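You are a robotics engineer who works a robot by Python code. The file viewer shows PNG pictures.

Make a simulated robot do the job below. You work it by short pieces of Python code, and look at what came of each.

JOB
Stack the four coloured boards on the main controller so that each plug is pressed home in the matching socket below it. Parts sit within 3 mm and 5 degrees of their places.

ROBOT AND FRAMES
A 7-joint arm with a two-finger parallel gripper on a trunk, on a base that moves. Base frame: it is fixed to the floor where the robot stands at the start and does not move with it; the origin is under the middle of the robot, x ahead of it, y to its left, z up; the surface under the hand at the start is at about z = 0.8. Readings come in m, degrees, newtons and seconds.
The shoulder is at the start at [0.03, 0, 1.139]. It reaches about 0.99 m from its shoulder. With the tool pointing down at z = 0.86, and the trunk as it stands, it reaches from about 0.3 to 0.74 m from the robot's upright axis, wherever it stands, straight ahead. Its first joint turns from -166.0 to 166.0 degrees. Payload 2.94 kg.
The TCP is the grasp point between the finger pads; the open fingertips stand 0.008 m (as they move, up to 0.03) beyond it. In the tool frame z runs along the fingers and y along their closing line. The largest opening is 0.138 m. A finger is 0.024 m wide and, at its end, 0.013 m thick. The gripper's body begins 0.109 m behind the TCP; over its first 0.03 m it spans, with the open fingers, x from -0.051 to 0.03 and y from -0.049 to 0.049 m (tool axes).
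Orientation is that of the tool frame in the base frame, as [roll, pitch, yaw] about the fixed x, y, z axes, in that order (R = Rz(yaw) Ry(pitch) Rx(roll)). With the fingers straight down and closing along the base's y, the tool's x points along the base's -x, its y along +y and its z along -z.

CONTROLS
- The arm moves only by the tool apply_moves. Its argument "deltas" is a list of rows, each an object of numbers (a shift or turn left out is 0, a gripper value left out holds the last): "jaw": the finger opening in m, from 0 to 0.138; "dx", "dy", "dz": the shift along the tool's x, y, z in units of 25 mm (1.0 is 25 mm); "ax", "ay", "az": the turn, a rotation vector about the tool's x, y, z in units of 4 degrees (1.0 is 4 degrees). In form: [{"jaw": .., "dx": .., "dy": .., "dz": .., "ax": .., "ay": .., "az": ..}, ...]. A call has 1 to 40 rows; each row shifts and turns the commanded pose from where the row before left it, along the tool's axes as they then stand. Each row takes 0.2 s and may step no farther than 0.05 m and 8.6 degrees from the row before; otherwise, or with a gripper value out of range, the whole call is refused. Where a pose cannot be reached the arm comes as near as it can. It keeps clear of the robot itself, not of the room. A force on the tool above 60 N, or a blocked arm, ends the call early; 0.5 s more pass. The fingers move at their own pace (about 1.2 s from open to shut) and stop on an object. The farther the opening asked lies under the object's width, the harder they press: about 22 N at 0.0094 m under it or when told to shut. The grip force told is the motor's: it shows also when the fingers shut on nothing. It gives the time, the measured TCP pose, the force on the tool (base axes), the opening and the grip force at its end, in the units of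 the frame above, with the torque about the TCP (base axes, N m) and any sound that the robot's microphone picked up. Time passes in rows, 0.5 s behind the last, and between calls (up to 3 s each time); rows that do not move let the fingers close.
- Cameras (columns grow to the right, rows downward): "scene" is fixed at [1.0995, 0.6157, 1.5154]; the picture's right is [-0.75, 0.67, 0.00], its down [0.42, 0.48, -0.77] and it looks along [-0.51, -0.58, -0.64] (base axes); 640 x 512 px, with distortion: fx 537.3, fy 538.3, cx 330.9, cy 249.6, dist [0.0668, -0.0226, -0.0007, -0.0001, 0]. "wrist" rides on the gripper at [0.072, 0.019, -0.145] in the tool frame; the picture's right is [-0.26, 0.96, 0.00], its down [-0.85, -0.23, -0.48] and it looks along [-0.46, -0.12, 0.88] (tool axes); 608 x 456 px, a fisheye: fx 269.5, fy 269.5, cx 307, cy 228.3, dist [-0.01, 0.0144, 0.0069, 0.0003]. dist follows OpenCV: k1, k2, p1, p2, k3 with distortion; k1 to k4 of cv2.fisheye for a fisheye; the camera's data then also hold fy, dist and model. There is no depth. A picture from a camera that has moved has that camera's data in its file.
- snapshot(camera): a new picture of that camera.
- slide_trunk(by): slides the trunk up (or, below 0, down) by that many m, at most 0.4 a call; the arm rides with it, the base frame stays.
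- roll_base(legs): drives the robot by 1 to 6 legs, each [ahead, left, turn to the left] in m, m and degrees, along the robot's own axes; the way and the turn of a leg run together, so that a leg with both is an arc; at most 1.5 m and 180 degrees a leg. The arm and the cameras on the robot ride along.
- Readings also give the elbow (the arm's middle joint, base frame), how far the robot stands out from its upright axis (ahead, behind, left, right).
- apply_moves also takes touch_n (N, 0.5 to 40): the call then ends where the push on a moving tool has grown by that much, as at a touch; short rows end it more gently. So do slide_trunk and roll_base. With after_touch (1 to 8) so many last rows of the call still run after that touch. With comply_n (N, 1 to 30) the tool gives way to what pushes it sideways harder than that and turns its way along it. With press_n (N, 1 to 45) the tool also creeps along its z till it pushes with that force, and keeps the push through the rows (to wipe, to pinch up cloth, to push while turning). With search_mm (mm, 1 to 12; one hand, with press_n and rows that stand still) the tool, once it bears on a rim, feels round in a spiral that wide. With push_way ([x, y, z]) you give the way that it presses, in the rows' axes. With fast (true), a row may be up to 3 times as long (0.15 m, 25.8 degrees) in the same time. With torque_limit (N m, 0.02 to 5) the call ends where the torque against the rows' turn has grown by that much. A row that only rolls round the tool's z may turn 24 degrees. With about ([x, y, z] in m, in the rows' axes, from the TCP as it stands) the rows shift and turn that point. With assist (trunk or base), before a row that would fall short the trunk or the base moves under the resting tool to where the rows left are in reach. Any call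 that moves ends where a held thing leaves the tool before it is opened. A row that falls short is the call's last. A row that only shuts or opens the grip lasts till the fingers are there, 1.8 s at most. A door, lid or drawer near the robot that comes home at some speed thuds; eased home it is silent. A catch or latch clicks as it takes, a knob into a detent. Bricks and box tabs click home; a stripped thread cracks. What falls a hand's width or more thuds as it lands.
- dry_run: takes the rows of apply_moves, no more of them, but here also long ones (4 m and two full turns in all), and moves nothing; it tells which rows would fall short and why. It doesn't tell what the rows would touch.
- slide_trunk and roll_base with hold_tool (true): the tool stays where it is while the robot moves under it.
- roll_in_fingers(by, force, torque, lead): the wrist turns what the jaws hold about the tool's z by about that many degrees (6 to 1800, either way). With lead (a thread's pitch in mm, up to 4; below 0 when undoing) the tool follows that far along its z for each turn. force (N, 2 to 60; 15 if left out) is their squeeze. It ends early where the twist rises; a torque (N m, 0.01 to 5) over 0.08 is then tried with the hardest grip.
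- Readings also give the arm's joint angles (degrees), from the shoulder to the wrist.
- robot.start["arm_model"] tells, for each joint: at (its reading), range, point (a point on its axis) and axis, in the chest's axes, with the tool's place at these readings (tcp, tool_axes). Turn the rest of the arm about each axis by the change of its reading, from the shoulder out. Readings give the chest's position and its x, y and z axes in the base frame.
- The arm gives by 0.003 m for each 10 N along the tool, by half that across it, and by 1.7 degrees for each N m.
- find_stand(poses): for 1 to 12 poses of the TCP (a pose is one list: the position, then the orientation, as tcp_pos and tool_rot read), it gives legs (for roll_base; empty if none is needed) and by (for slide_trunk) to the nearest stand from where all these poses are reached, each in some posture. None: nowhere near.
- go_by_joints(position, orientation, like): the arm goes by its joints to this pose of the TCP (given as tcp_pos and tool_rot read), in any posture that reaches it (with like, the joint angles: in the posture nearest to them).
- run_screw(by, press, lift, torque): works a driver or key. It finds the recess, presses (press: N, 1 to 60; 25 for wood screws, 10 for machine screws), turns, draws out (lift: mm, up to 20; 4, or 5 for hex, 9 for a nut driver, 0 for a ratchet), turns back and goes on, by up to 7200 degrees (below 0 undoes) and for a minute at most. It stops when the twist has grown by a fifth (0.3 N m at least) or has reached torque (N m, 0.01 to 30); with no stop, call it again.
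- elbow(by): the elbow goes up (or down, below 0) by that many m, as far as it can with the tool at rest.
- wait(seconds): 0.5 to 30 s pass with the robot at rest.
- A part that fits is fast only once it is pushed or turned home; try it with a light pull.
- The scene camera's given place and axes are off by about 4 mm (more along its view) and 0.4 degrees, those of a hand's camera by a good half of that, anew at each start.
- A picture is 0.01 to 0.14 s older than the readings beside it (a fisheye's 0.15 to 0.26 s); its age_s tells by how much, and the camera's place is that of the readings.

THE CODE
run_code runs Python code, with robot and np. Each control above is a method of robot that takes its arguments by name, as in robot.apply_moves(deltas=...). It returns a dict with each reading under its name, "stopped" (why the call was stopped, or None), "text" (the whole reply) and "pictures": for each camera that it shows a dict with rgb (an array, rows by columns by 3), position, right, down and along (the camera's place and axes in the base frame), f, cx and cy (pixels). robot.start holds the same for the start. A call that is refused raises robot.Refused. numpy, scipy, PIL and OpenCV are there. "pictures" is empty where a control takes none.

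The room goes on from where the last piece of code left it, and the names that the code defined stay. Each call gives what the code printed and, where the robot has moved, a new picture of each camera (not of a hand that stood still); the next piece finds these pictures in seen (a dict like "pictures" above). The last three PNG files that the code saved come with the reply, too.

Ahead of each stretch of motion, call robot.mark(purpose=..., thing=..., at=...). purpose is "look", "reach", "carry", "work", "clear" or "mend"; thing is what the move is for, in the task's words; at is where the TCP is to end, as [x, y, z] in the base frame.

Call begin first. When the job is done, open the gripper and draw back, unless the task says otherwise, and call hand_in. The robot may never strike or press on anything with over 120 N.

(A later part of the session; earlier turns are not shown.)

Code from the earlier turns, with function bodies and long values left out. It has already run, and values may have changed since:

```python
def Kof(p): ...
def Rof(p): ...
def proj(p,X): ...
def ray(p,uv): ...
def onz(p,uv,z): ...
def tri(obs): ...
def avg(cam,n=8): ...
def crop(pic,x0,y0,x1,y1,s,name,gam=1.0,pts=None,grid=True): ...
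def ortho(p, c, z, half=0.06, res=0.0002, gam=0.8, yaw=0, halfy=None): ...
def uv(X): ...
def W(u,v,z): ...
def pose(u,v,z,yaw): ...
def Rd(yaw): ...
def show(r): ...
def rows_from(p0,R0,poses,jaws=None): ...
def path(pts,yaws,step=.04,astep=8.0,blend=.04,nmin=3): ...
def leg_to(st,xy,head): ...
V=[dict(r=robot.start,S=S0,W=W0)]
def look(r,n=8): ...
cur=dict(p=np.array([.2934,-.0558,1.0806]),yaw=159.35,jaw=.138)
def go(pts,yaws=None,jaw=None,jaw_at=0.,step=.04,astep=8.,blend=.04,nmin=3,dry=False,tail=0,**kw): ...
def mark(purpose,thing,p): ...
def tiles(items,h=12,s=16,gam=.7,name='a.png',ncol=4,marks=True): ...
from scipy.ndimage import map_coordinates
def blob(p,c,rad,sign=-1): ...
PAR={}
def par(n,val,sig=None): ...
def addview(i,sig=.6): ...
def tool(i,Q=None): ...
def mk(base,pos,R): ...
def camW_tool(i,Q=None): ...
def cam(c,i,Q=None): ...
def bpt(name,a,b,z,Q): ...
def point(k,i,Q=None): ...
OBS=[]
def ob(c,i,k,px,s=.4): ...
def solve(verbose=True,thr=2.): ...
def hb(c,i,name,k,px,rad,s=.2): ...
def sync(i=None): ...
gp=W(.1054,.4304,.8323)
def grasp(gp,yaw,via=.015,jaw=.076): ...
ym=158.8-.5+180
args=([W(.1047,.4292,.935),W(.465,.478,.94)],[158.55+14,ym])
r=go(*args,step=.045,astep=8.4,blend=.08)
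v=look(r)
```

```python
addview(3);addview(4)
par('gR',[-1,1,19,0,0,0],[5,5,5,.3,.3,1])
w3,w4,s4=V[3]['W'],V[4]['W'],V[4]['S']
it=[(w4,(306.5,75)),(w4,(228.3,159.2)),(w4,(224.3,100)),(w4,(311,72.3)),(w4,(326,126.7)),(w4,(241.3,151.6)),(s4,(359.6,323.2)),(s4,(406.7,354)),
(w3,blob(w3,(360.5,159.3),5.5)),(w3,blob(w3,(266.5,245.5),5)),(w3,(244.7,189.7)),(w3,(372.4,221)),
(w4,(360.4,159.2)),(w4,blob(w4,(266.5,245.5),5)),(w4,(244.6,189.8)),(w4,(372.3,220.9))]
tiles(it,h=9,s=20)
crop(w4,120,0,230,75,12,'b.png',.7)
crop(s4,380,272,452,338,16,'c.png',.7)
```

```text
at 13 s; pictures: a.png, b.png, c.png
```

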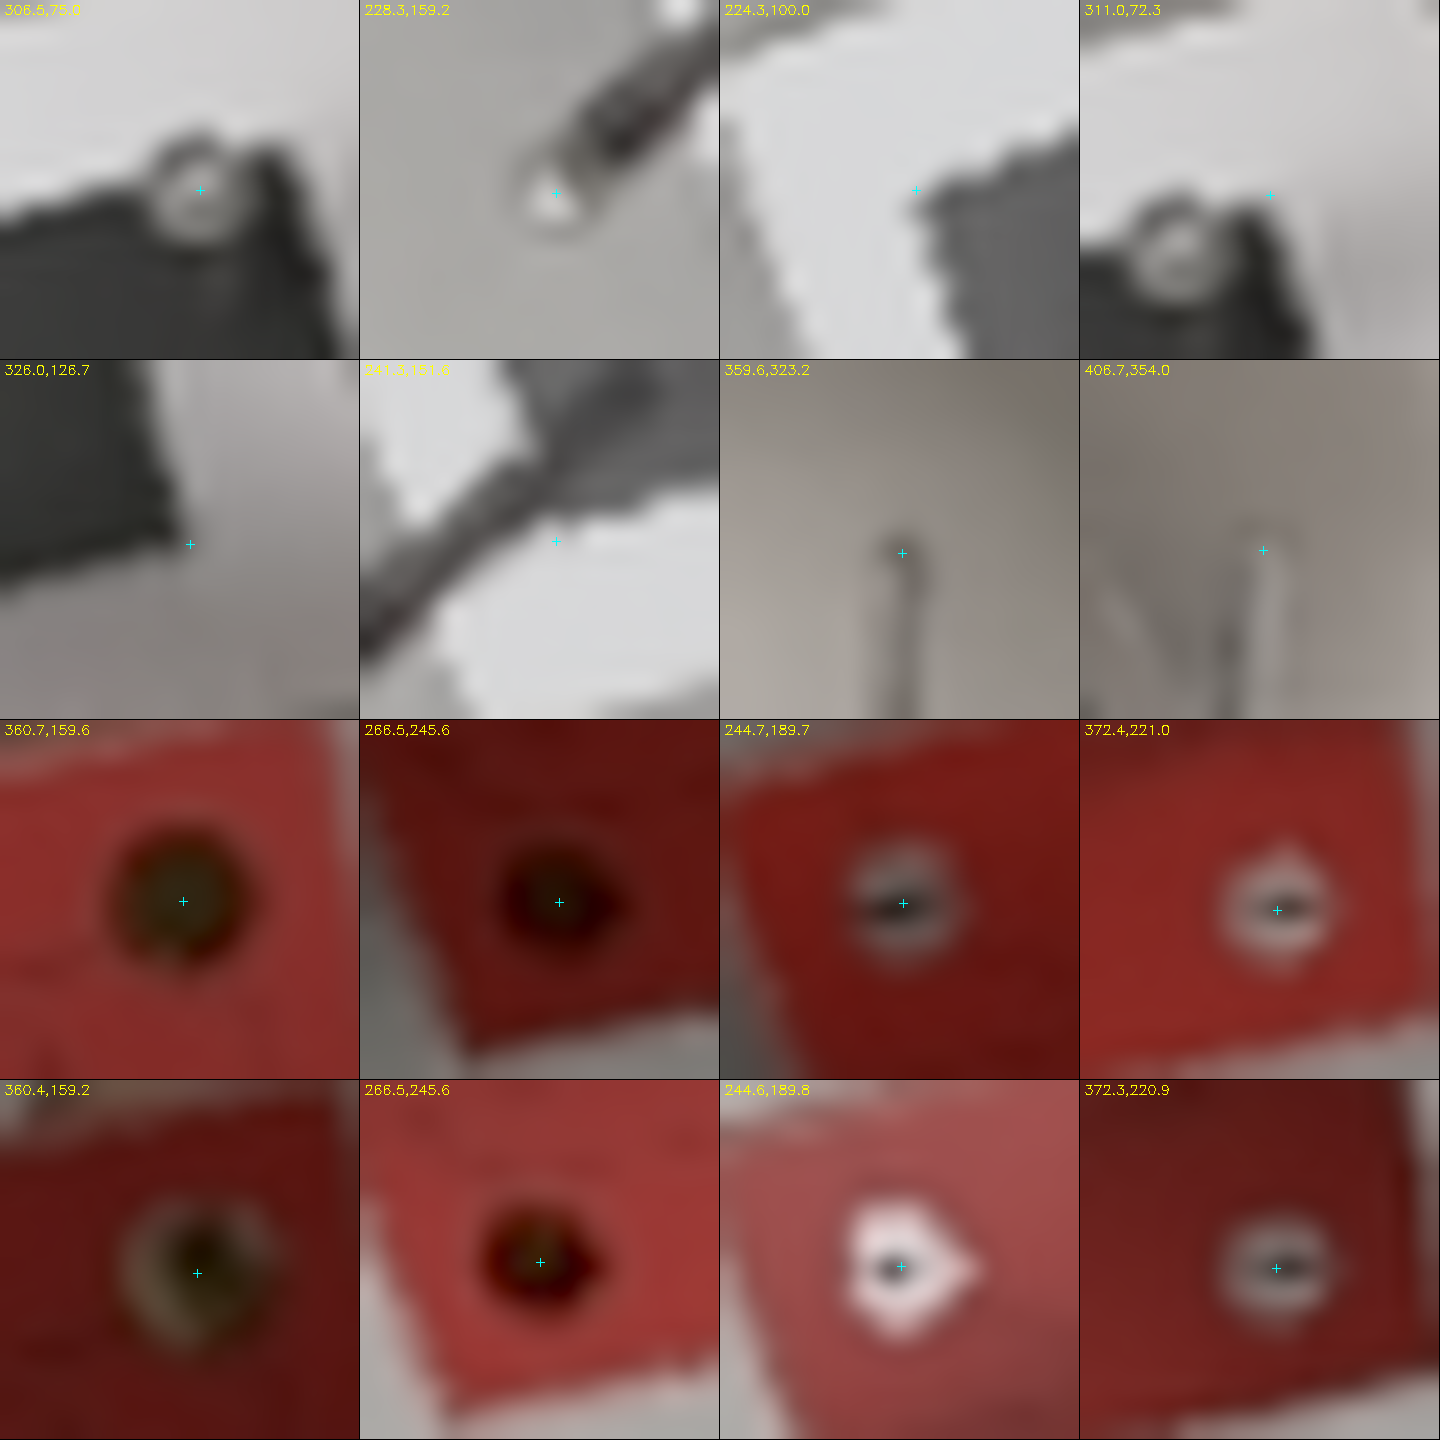

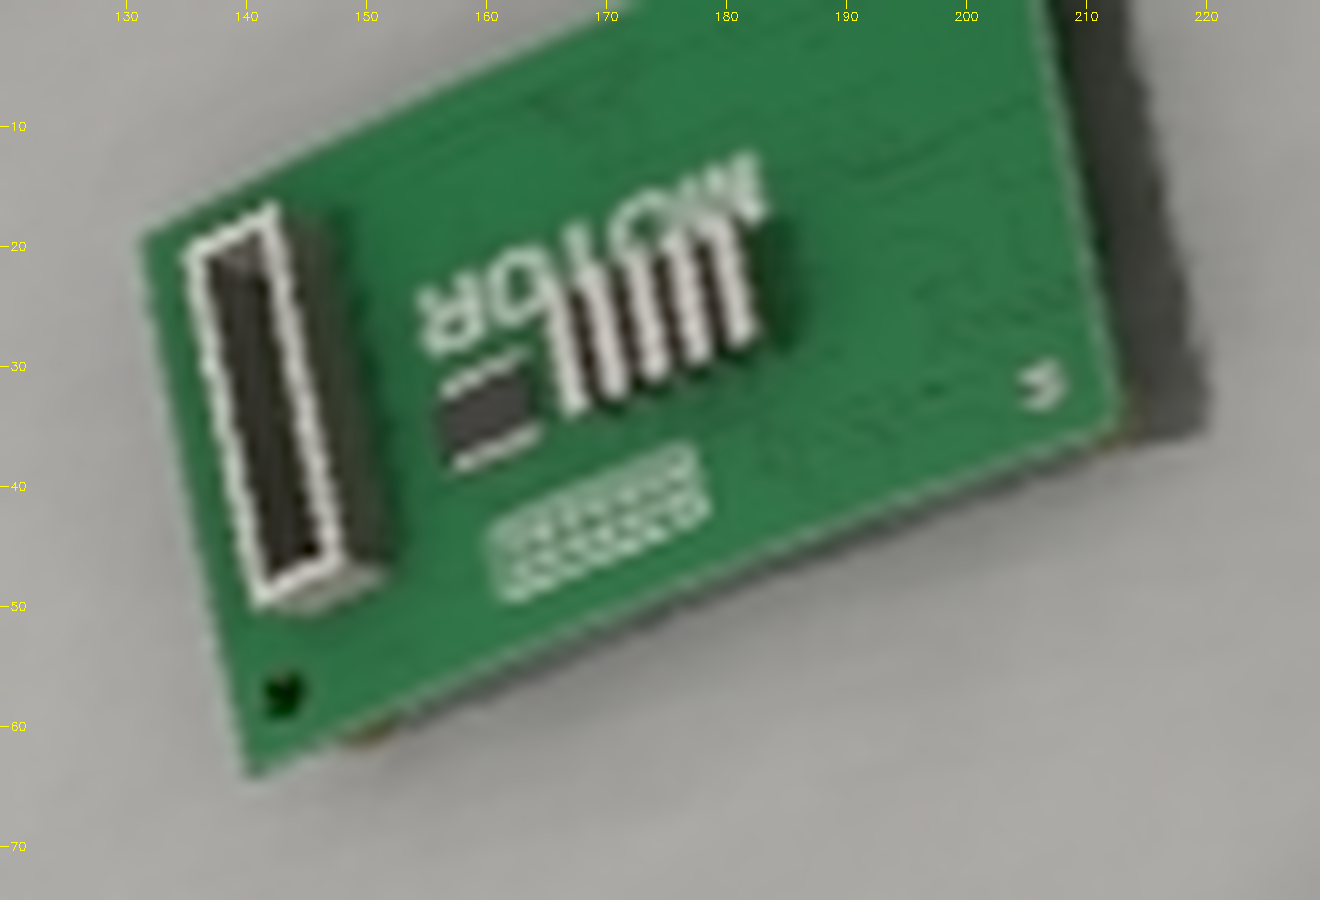

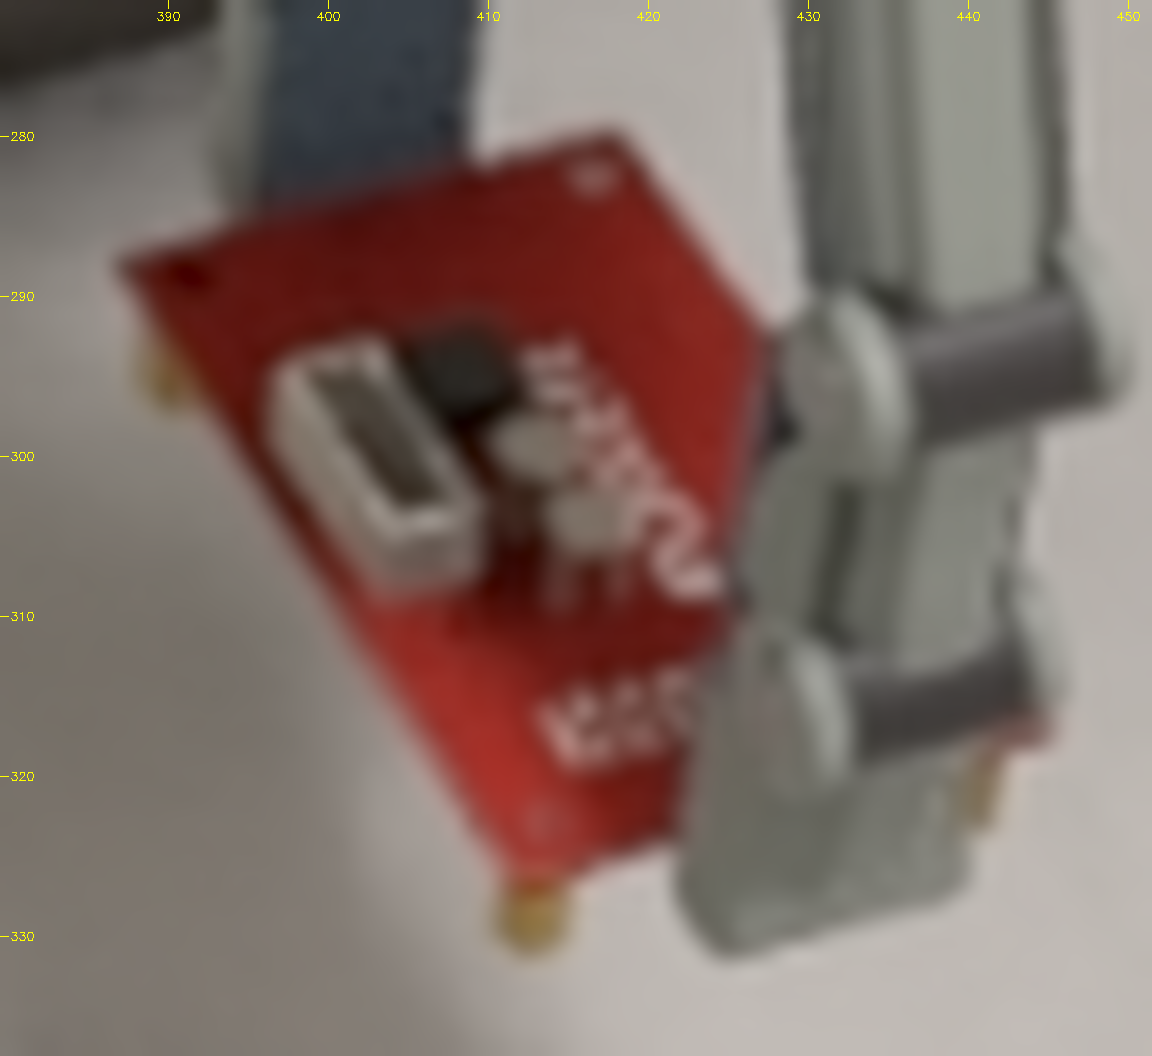

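```python
OBS[:]=[o for o in OBS if not(o[0]=='S' and o[2][0]=='rod')]
ob('S',0,('rod',1),(406.7,353.4),.5);ob('S',0,('rod',-1),(359.6,323.1),.5)
ob('W',4,('rod',-1),(306.5,75),.3);ob('W',4,('rod',1),(228.1,159.5),.3)
for k,px in {(1,1):(224.2,100),(-1,1):(311,72.3),(-1,-1):(325.9,126.9)}.items(): ob('W',4,('c','main')+k,px,.3)
ob('W',4,('h','main',1,-1),(244.6,144.3),.5)
par('red3',PAR['red'],[1,.5,.3])
for k,px in {(1,1):(360.6,159.5),(-1,-1):(266.4,245.6),(-1,1):(244.7,189.8),(1,-1):(372.4,220.9)}.items():
    s=.2 if k[0]*k[1]>0 else .35
    ob('W',4,('hh','gR')+k,px,s); ob('W',3,('h','red3',k[0],-k[1]),px,s)
for k,px in {(1,1):(367.8,148.2),(-1,-1):(261.7,254),(-1,1):(233.3,183.5),(1,-1):(381.5,225.9)}.items(): ob('W',4,('hc','gR')+k,px,.45)
ob('S',4,('hc','gR',1,1),(386.3,287.8));ob('S',4,('hc','gR',1,-1),(418,279.2));ob('S',4,('hc','gR',-1,1),(411.6,326.7),.5);ob('S',4,('hc','gR',-1,-1),(445.7,317.3),.6)
ob('S',4,('hh','gR',1,1),(391.3,288.9),.35);ob('S',4,('hh','gR',1,-1),(416.5,282.5),.35);ob('S',4,('hh','gR',-1,1),(413.4,322.8),.4)
hb('W',4,'green',(1,-1),(143,57.4),3.3);ob('W',4,('h','green',-1,-1),(206.2,31.6),.35)
for k,px in {(1,1):(130.8,19.4),(1,-1):(140,64.4),(-1,-1):(212.8,34.8)}.items(): ob('W',4,('c','green')+k,px,.45)
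for k in ((1,-1),(-1,1)):
    px=proj(cam('W',3),point(('h','purple')+k,3))[0]; print(px,hb('W',3,'purple',k,px,3.,.3))
solve()
def target(g):
    """TCP u,v and yaw (mod 180) that put the held board's holes over the rods"""
    G=PAR[g]; y=158.8+PAR['main'][2]+G[5]; y+=180*round((cur['yaw']-y)/180)
    off=Rd(y).apply(G[:3]/1e3); p=W(PAR['main'][0]/1e3,PAR['main'][1]/1e3,0)-off; return p,y
p,R=tool(4);print('now',uv(p),R.as_euler('xyz',degrees=True)); tp,ty=target('gR'); print(uv(tp),ty)
```

```text
[ 95.6105 191.6749] [ 95.1052 189.6504]
[ 74.5736 253.9802] [ 74.7072 252.2945]
sc [-0.34 -1.01  3.33  0.25  0.19 -0.25] +- [1.58 1.82 2.11 0.09 0.08 0.07]
wc [-1.44  2.15  4.52  0.16  0.16  0.09] +- [0.27 0.52 0.99 0.08 0.07 0.06]
dim [43.93 27.85 38.19 22.06] +- [0.13 0.1  0.1  0.07]
zb [812.43] +- [1.1]
zm [818.43] +- [1.21]
zr [880.56] +- [1.21]
red [105.07 430.28  -0.26] +- [0.38 0.38 0.13]
purple [-95.01 389.26  -0.23] +- [0.54 0.42 0.16]
blue [-290.67  787.45   -0.13] +- [1.15 1.08 0.6 ]
green [559.21 668.85  -5.33] +- [0.79 0.73 0.18]
main [482.43 538.6   -0.32] +- [0.64 0.55 0.17]
fw [12.02] +- [0.12]
f138 [69.64  7.54] +- [0.32 0.92]
f106 [53.69 20.62] +- [0.28 1.02]
t0 [ 0.2   0.3   0.03  0.03 -0.02  0.03] +- [0.48 0.51 0.48 0.07 0.07 0.06]
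t1 [ 0.13 -0.47 -0.06 -0.03  0.   -0.01] +- [0.45 0.47 0.48 0.07 0.07 0.07]
t2 [-0.53  0.24 -0.45  0.05  0.   -0.02] +- [0.38 0.39 0.42 0.08 0.08 0.07]
t3 [ 1.05 -0.43  0.4  -0.05  0.02  0.01] +- [0.4  0.47 0.43 0.08 0.08 0.07]
t4 [ 0.01  0.56  0.2  -0.    0.   -0.04] +- [0.52 0.59 0.45 0.07 0.07 0.07]
gR [-0.21 -0.06 19.51  0.05 -0.09 -0.02] +- [0.27 0.15 1.07 0.23 0.25 0.13]
red3 [104.19 430.01  -0.22] +- [0.48 0.38 0.14]
res W 2 ('c', 'purple', 1, -1) [-0.97  0.24]
res S 0 ('c', 'main', 1, 1) [-0.2   0.91]
res S 0 ('rod', -1) [-0.15  1.41]
cost 92.10879554918228 206
now [[0.4646 0.4779 0.9405]] [179.998   -0.0957 -21.7407]
[[0.4824 0.5388 0.0195]] 338.460440705774
at 13 s; pictures: none, as the robot has not moved
```

```python
sync()
def at(p,z): return np.array([p[0],p[1],z])
r=go([at(tp,.928),at(tp,.919)],[ty,ty],step=.025,blend=.015)
v=look(r); i=len(V)-1; addview(i)
def overlay(i,g,name1='a.png',name2='b.png'):
    ks=[('c','main',a,b) for a in(1,-1) for b in (1,-1)]+[('rod',1),('rod',-1),('h','main',1,-1),('h','main',-1,1)]
    if g: ks+=[(t,g,a,b) for t in('hc','hh') for a in(1,-1) for b in (1,-1)]
    X=np.array([point(k,i) for k in ks])
    crop(V[i]['W'],215,95,405,270,7,name1,.7,pts=proj(cam('W',i),X))
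    crop(V[i]['S'],340,295,430,400,12,name2,.7,pts=proj(cam('S',i),X))
overlay(i,'gR')
```

```text
{'stopped': None, 'clock': 14.7, 'tcp_pos': [0.6783, 0.255, 0.9181], 'tool_rot': [180.0, -0.1, -21.8], 'contact_force': [-0.2, -0.4, 0.2], 'moment': [0.0, -0.01, -0.01], 'finger_gap': 0.0881, 'grip_force': 21.4, 'joint angles': [-10.5, 32.8, 13.2, 105.4, -10.6, 42.9, -149.4], 'elbow': [0.4138, 0.2213, 1.422], "joints allow a turn about the tool's z of": [360.0, -60.0], 'trunk travel left (down, up)': [-0.359, 0.094], 'robot x, y, heading': [0.168, 0.26, -20.8], 'chest position': [0.1673, 0.2641, 1.1388]}
rows 5 cmd [[0.4824 0.5388 0.919 ]] 338.460440705774 meas [[0.483  0.5402 0.9181]]
at 15 s; pictures: scene, wrist, a.png, b.png
```

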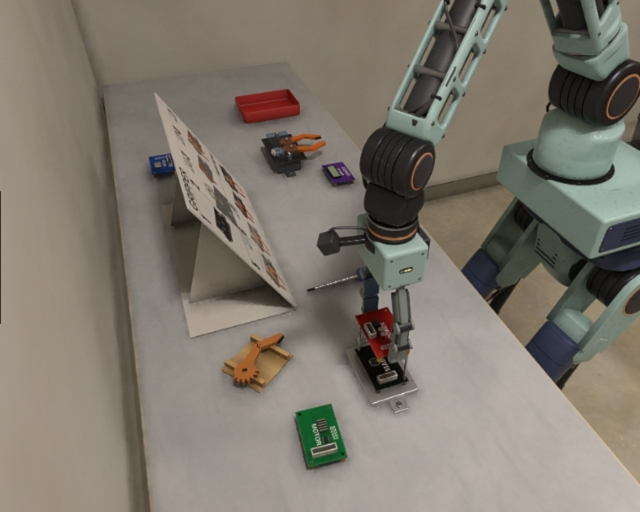

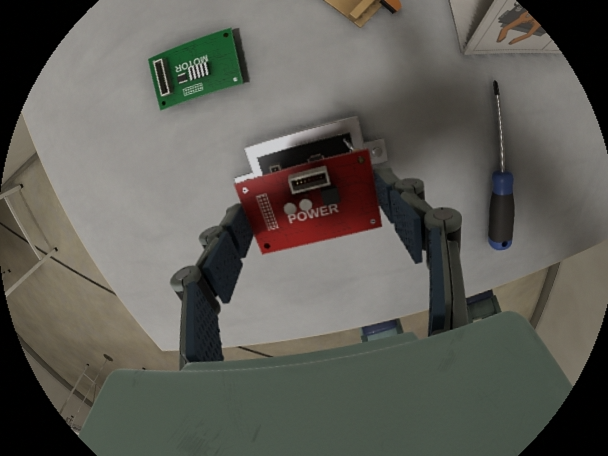

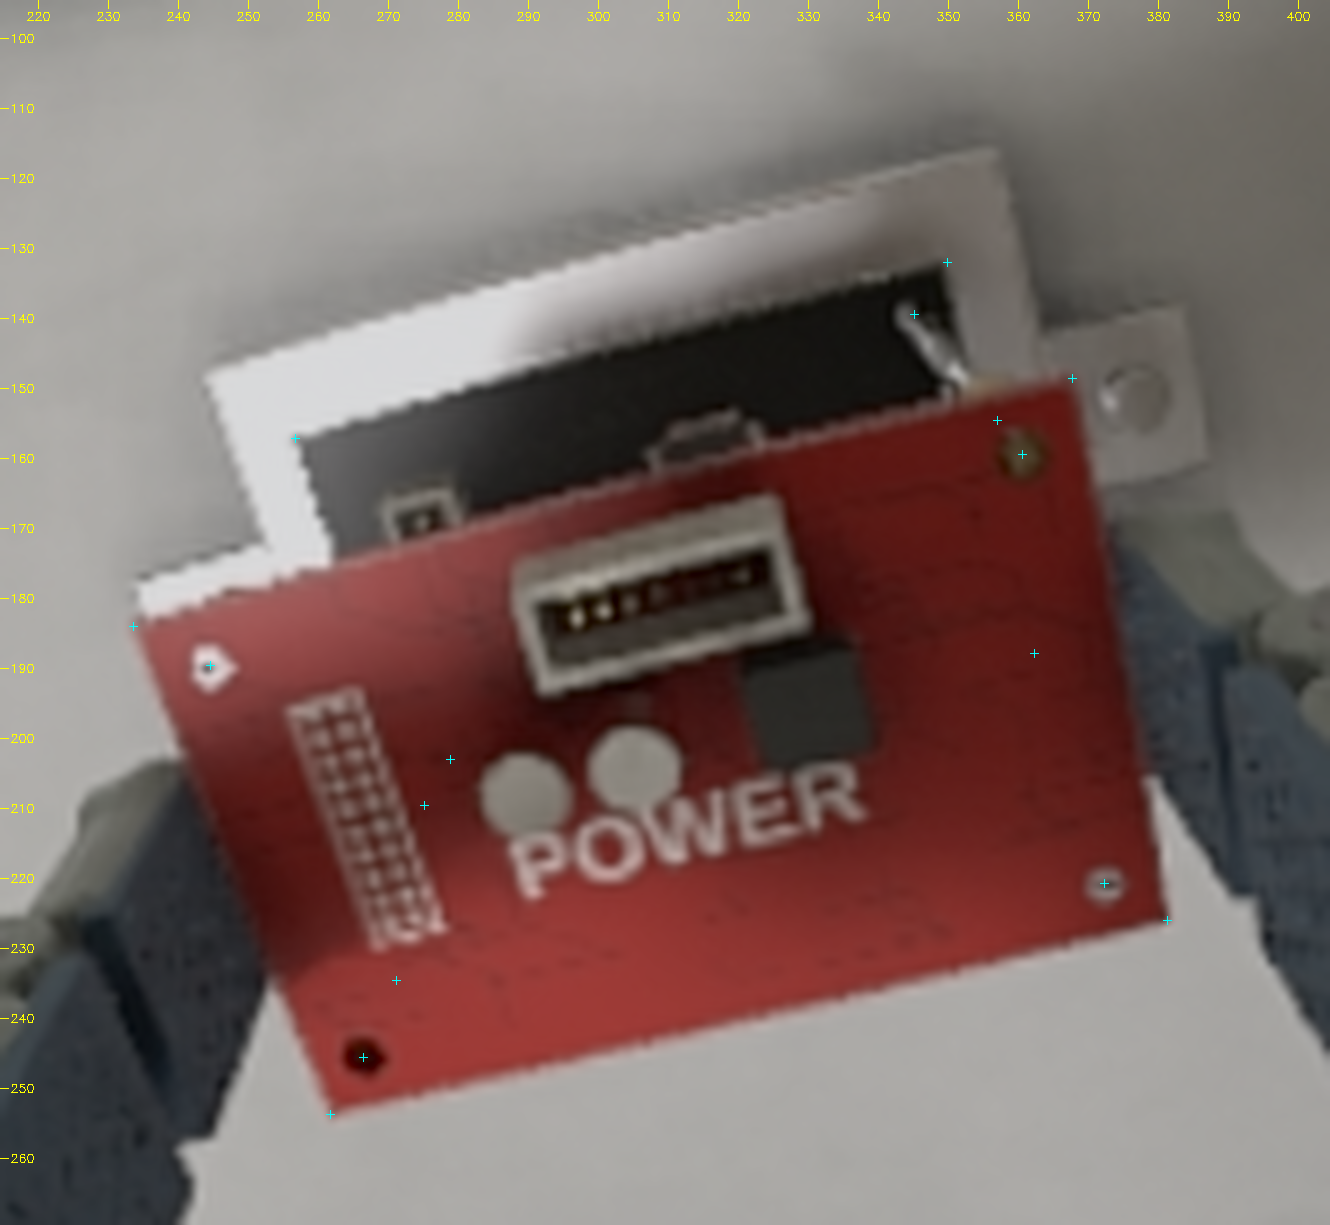

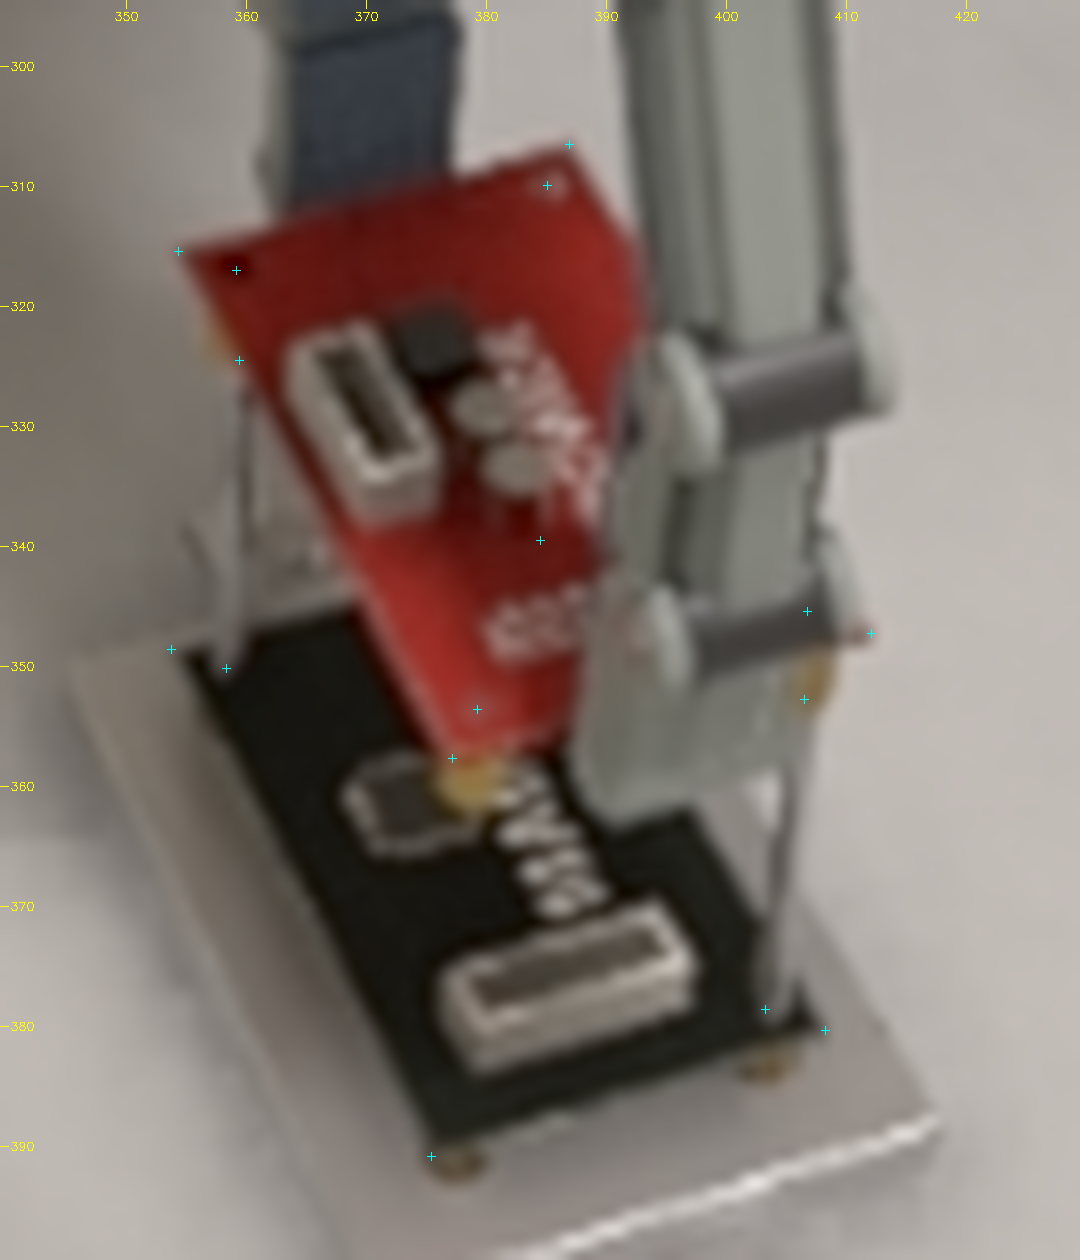

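```python
def edge_plane(p,A,B,t0,t1,n=30,w=2.5):
    Y=p['flt']@[.299,.587,.114];ts=np.linspace(t0,t1,n);X=A+np.outer(ts,B-A)
    q=proj(p,X);d=proj(p,X+1e-3*(B-A))-q;d/=np.linalg.norm(d,axis=1)[:,None];nn=np.c_[-d[:,1],d[:,0]]
    s=np.arange(-w,w+.01,.1);out=[]
    for a,m in zip(q,nn):
        I=map_coordinates(Y,[a[1]+s*m[1],a[0]+s*m[0]],order=1);g=np.gradient(I)*np.sign(I[-1]-I[0]);g=np.clip(g-.3*g.max(),0,None)
        out.append(a+m*(g*s).sum()/g.sum())
    D=ray(p,np.array(out));keep=np.ones(n,bool)
    for _ in range(3):
        N=np.linalg.svd(D[keep])[2][-1];e=abs(D@N)*p['f'];keep=e<max(.3,2.5*np.median(e))
    return N,np.array(out)
def corner(c,i,k,ra=(.03,.9),rb=(.04,.9),add=.25):
    p=cam(c,i);A=point(k,i);B=point(k[:2]+(-k[2],k[3]),i);Cc=point(k[:3]+(-k[3],),i)
    n1,_=edge_plane(p,A,B,*ra);n2,_=edge_plane(p,A,Cc,*rb);d=np.cross(n1,n2);d*=np.sign(d@(A-p['position']))
    px=proj(p,p['position']+d)[0];print(c,i,k,px,'pred',proj(p,A)[0])
    if add: ob(c,i,k,px,add)
    return px
OBS[:]=[o for o in OBS if not(o[2][:2]==('c','main') and o[0]=='W' and o[1]==4)]
corner('W',4,('c','main',1,1),(.03,.88),(.04,.85));corner('W',4,('c','main',-1,1),(.12,.97));corner('W',4,('c','main',-1,-1));corner('W',4,('c','main',1,-1),(.08,.95),(.15,.95))
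a=corner('W',5,('c','main',1,1),rb=(.03,.3),add=.3);b=corner('W',5,('c','main',-1,1),rb=(.03,.17),add=.35)
it=[(V[5]['W'],a),(V[5]['W'],b)]
for k in ((1,-1),(-1,1),(-1,-1)):
    px=proj(cam('W',5),point(('h','green')+k,5))[0]; b=hb('W',5,'green',k,px,3.8,.2 if k[0]*k[1]<0 else .35); print(px,b); it.append((V[5]['W'],b))
for k,px,s in [(('hc','gR',1,1),(354.2,315.2),.4),(('hc','gR',1,-1),(387,306.3),.4),(('hh','gR',1,1),(359.1,316.8),.3),(('hh','gR',1,-1),(385.2,309.9),.35),(('hh','gR',-1,1),(379.2,353.4),.4)]: ob('S',5,k,px,s); it.append((V[5]['S'],px))
tiles(it,h=9,s=20)
solve(['main','zm','zr','gR','t4','t5','green','zb'])
p,R=tool(5);print('now',uv(p),R.as_euler('xyz',degrees=True)); tp,ty=target('gR'); print(uv(tp),ty)
```

```text
W 4 ('c', 'main', 1, 1) [224.0076 100.1733] pred [223.9623 100.1341]
W 4 ('c', 'main', -1, 1) [311.1116  72.3833] pred [311.1452  72.3954]
W 4 ('c', 'main', -1, -1) [326.0719 126.8409] pred [326.2991 127.0207]
W 4 ('c', 'main', 1, -1) [241.6565 151.3925] pred [241.5507 151.4534]
W 5 ('c', 'main', 1, 1) [256.5341 157.129 ] pred [256.7526 157.0802]
W 5 ('c', 'main', -1, 1) [349.3768 132.3319] pred [349.8639 131.9432]
[163.4288 102.5991] [163.2201 102.7048]
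[225.5458  34.2585] [225.3979  34.4861]
[235.1366  78.4415] [234.6866  78.972 ]
zb [812.42] +- [1.09]
zm [818.34] +- [1.16]
zr [880.52] +- [1.2]
green [559.4  668.85  -5.41] +- [0.59 0.59 0.14]
main [482.6  538.59  -0.31] +- [0.47 0.44 0.13]
t4 [ 0.05  0.72  0.15  0.01  0.01 -0.05] +- [0.41 0.45 0.4  0.07 0.07 0.06]
gR [-0.2  -0.06 19.49  0.06 -0.07 -0.01] +- [0.26 0.15 1.06 0.22 0.24 0.12]
t5 [-0.04 -0.15  0.09 -0.01 -0.01  0.01] +- [0.43 0.46 0.39 0.08 0.07 0.06]
res W 2 ('c', 'purple', 1, -1) [-0.95  0.26]
res S 0 ('c', 'main', 1, 1) [-0.17  0.93]
res S 0 ('rod', -1) [-0.14  1.42]
cost 93.32022907114023 228
now [[0.4829 0.5402 0.9182]] [179.9926  -0.112  -21.7876]
[[0.4825 0.5388 0.0195]] 338.48075932005054
at 15 s; pictures: a.png
```

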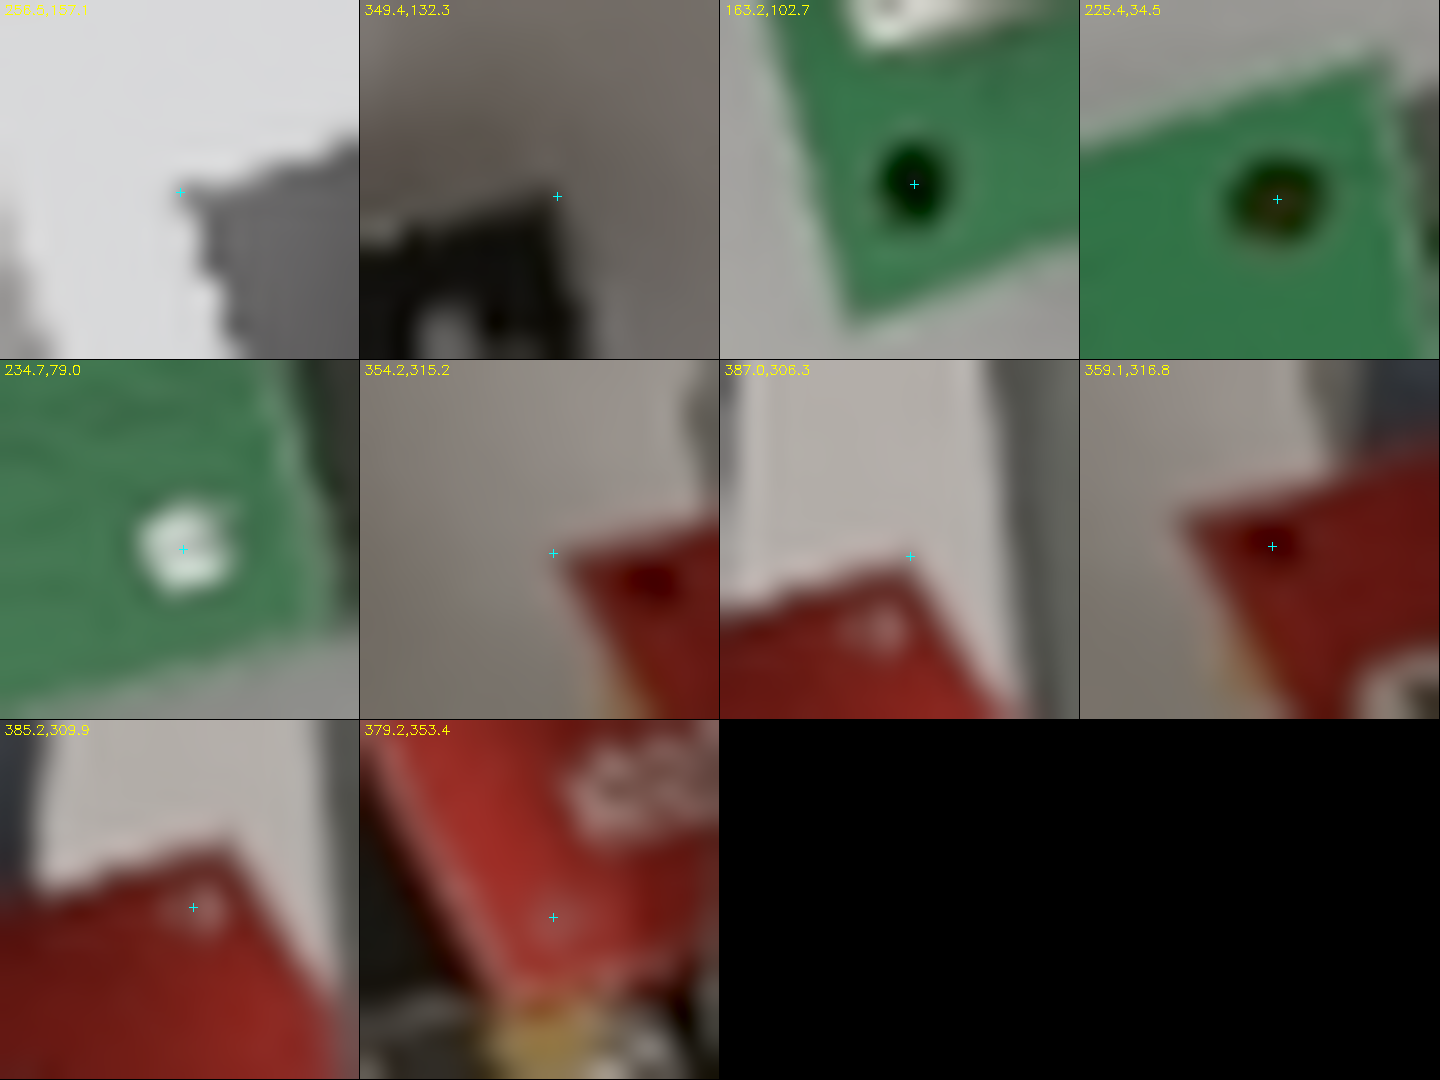

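```python
def steps(ps,yaws=None,**kw):
    if yaws is None: yaws=[cur['yaw']]*len(ps)
    rows=rows_from(cur['p'],Rd(cur['yaw']),[(p,Rd(y)) for p,y in zip(ps,yaws)])
    r=robot.apply_moves(deltas=rows,**kw); show(r)
    cur['yaw']=yaws[-1]; cur['p']=np.array(ps[-1],float)
    if r['stopped'] is not None: cur['p'][2]=r['tcp_pos'][2]
    print('cmd',uv(cur['p']),'meas',uv(np.array(r['tcp_pos']))); return r
sync()
t=W(.4825,.5389,0)
zs=[.917,.9155,.914,.912,.910,.9075,.905]
r=steps([at(t,z) for z in zs],[ty]*len(zs),touch_n=4)
v=look(r); i=len(V)-1; addview(i); overlay(i,'gR')
```

```text
{'stopped': None, 'clock': 16.5, 'tcp_pos': [0.6768, 0.2544, 0.9042], 'tool_rot': [-179.8, -0.1, -21.4], 'contact_force': [0.4, 2.5, 0.1], 'moment': [0.11, -0.01, -0.02], 'finger_gap': 0.0881, 'grip_force': 21.9, 'joint angles': [-10.2, 34.1, 13.2, 106.1, -11.1, 40.9, -149.6], 'elbow': [0.4227, 0.2164, 1.4145], "joints allow a turn about the tool's z of": [360.0, -60.0], 'trunk travel left (down, up)': [-0.359, 0.094], 'robot x, y, heading': [0.168, 0.26, -20.8], 'chest position': [0.1674, 0.2643, 1.1388]}
cmd [[0.4825 0.5389 0.905 ]] meas [[0.4819 0.539  0.9042]]
at 17 s; pictures: scene, wrist, a.png, b.png
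```

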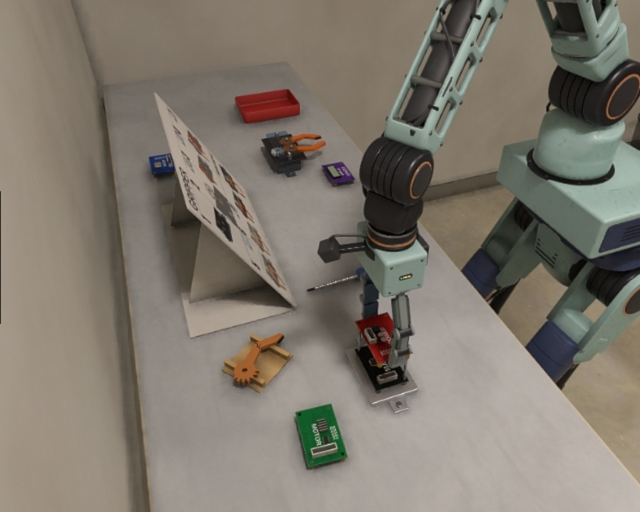

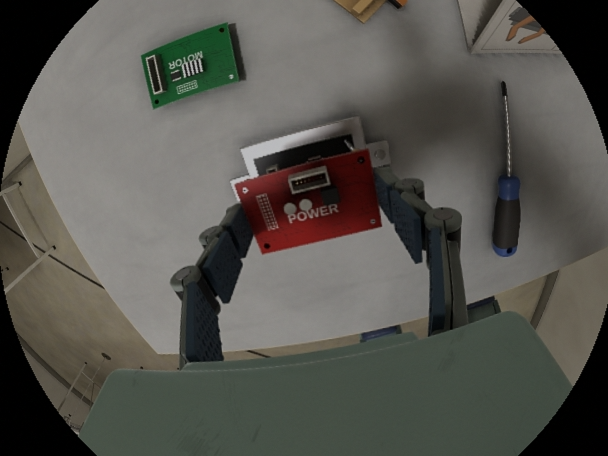

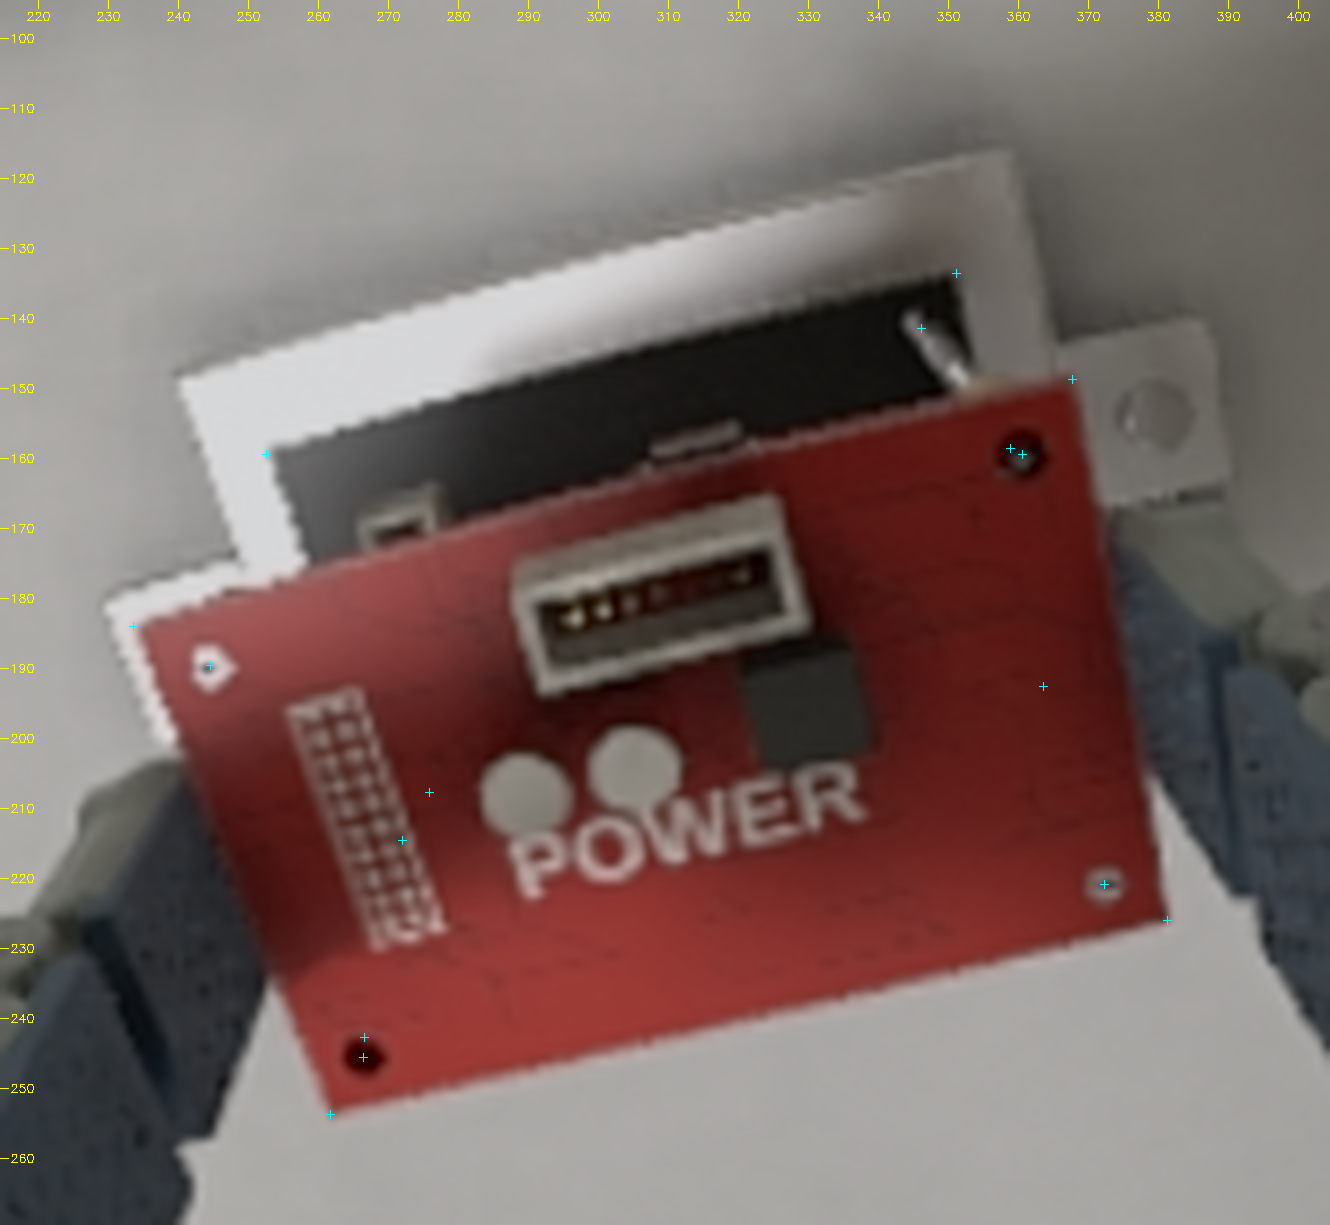

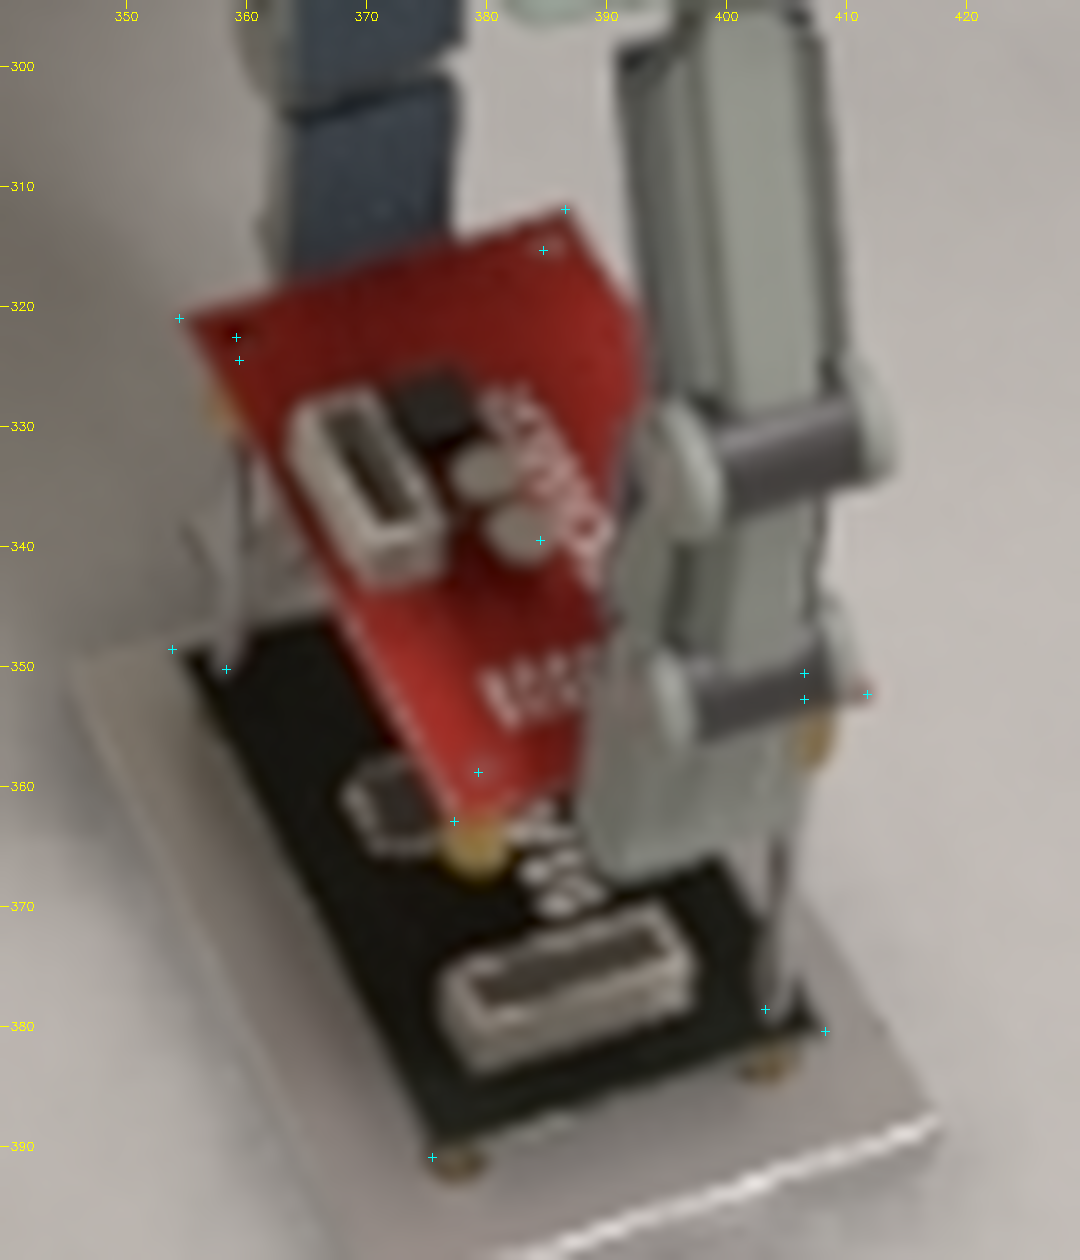

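```python
t=W(.4832,.5387,0)
zs=list(np.linspace(.905,.862,10)[1:])+[.859,.857,.855,.853,.851,.849]
r=steps([at(t,z) for z in zs],touch_n=6)
print(r['text'])
v=look(r); i=len(V)-1; addview(i); overlay(i,'gR')
```

```text
{'stopped': "stopped in row 15: the force on the tool changed by as much as was asked; the commanded pose now lies on the row's line, as far along as the tool got", 'clock': 20.1, 'tcp_pos': [0.677, 0.2546, 0.8531], 'tool_rot': [-179.9, -0.1, -21.3], 'contact_force': [0.9, 0.2, -2.9], 'moment': [0.06, -0.09, 0.03], 'finger_gap': 0.0877, 'grip_force': 21.3, 'joint angles': [-11.4, 40.1, 12.0, 106.4, -13.5, 34.8, -147.5], 'elbow': [0.4499, 0.2174, 1.3946], "joints allow a turn about the tool's z of": [360.0, -60.0], 'trunk travel left (down, up)': [-0.359, 0.095], 'robot x, y, heading': [0.168, 0.26, -20.8], 'chest position': [0.1675, 0.2641, 1.1387], 'heard': 'snap', 'stopped in row 15': "the force on the tool changed by as much as was asked; the commanded pose now lies on the row's line, as far along as the tool got"}
cmd [[0.4832 0.5387 0.8531]] meas [[0.4822 0.5391 0.8531]]
clock: 20.1
tcp_pos: [0.677, 0.2546, 0.8531]
tool_rot: [-179.9, -0.1, -21.3]
contact_force: [0.9, 0.2, -2.9]
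moment: [0.06, -0.09, 0.03]
finger_gap: 0.0877
grip_force: 21.3
joint angles: [-11.4, 40.1, 12.0, 106.4, -13.5, 34.8, -147.5]
elbow: [0.4499, 0.2174, 1.3946]
joints allow a turn about the tool's z of: [360.0, -60.0]
trunk travel left (down, up): [-0.359, 0.095]
robot x, y, heading: [0.168, 0.26, -20.8]
stands out: [0.576, 0.283, 0.283, 0.283]
chest position: [0.1675, 0.2641, 1.1387]
chest axes: [[0.9359, -0.3522, -0.0002], [0.3522, 0.9359, -0.0001], [0.0002, 0.0, 1.0]]
heard: snap
stopped in row 15: the force on the tool changed by as much as was asked; the commanded pose now lies on the row's line, as far along as the tool got
at 20 s; pictures: scene, wrist, a.png, b.png
```

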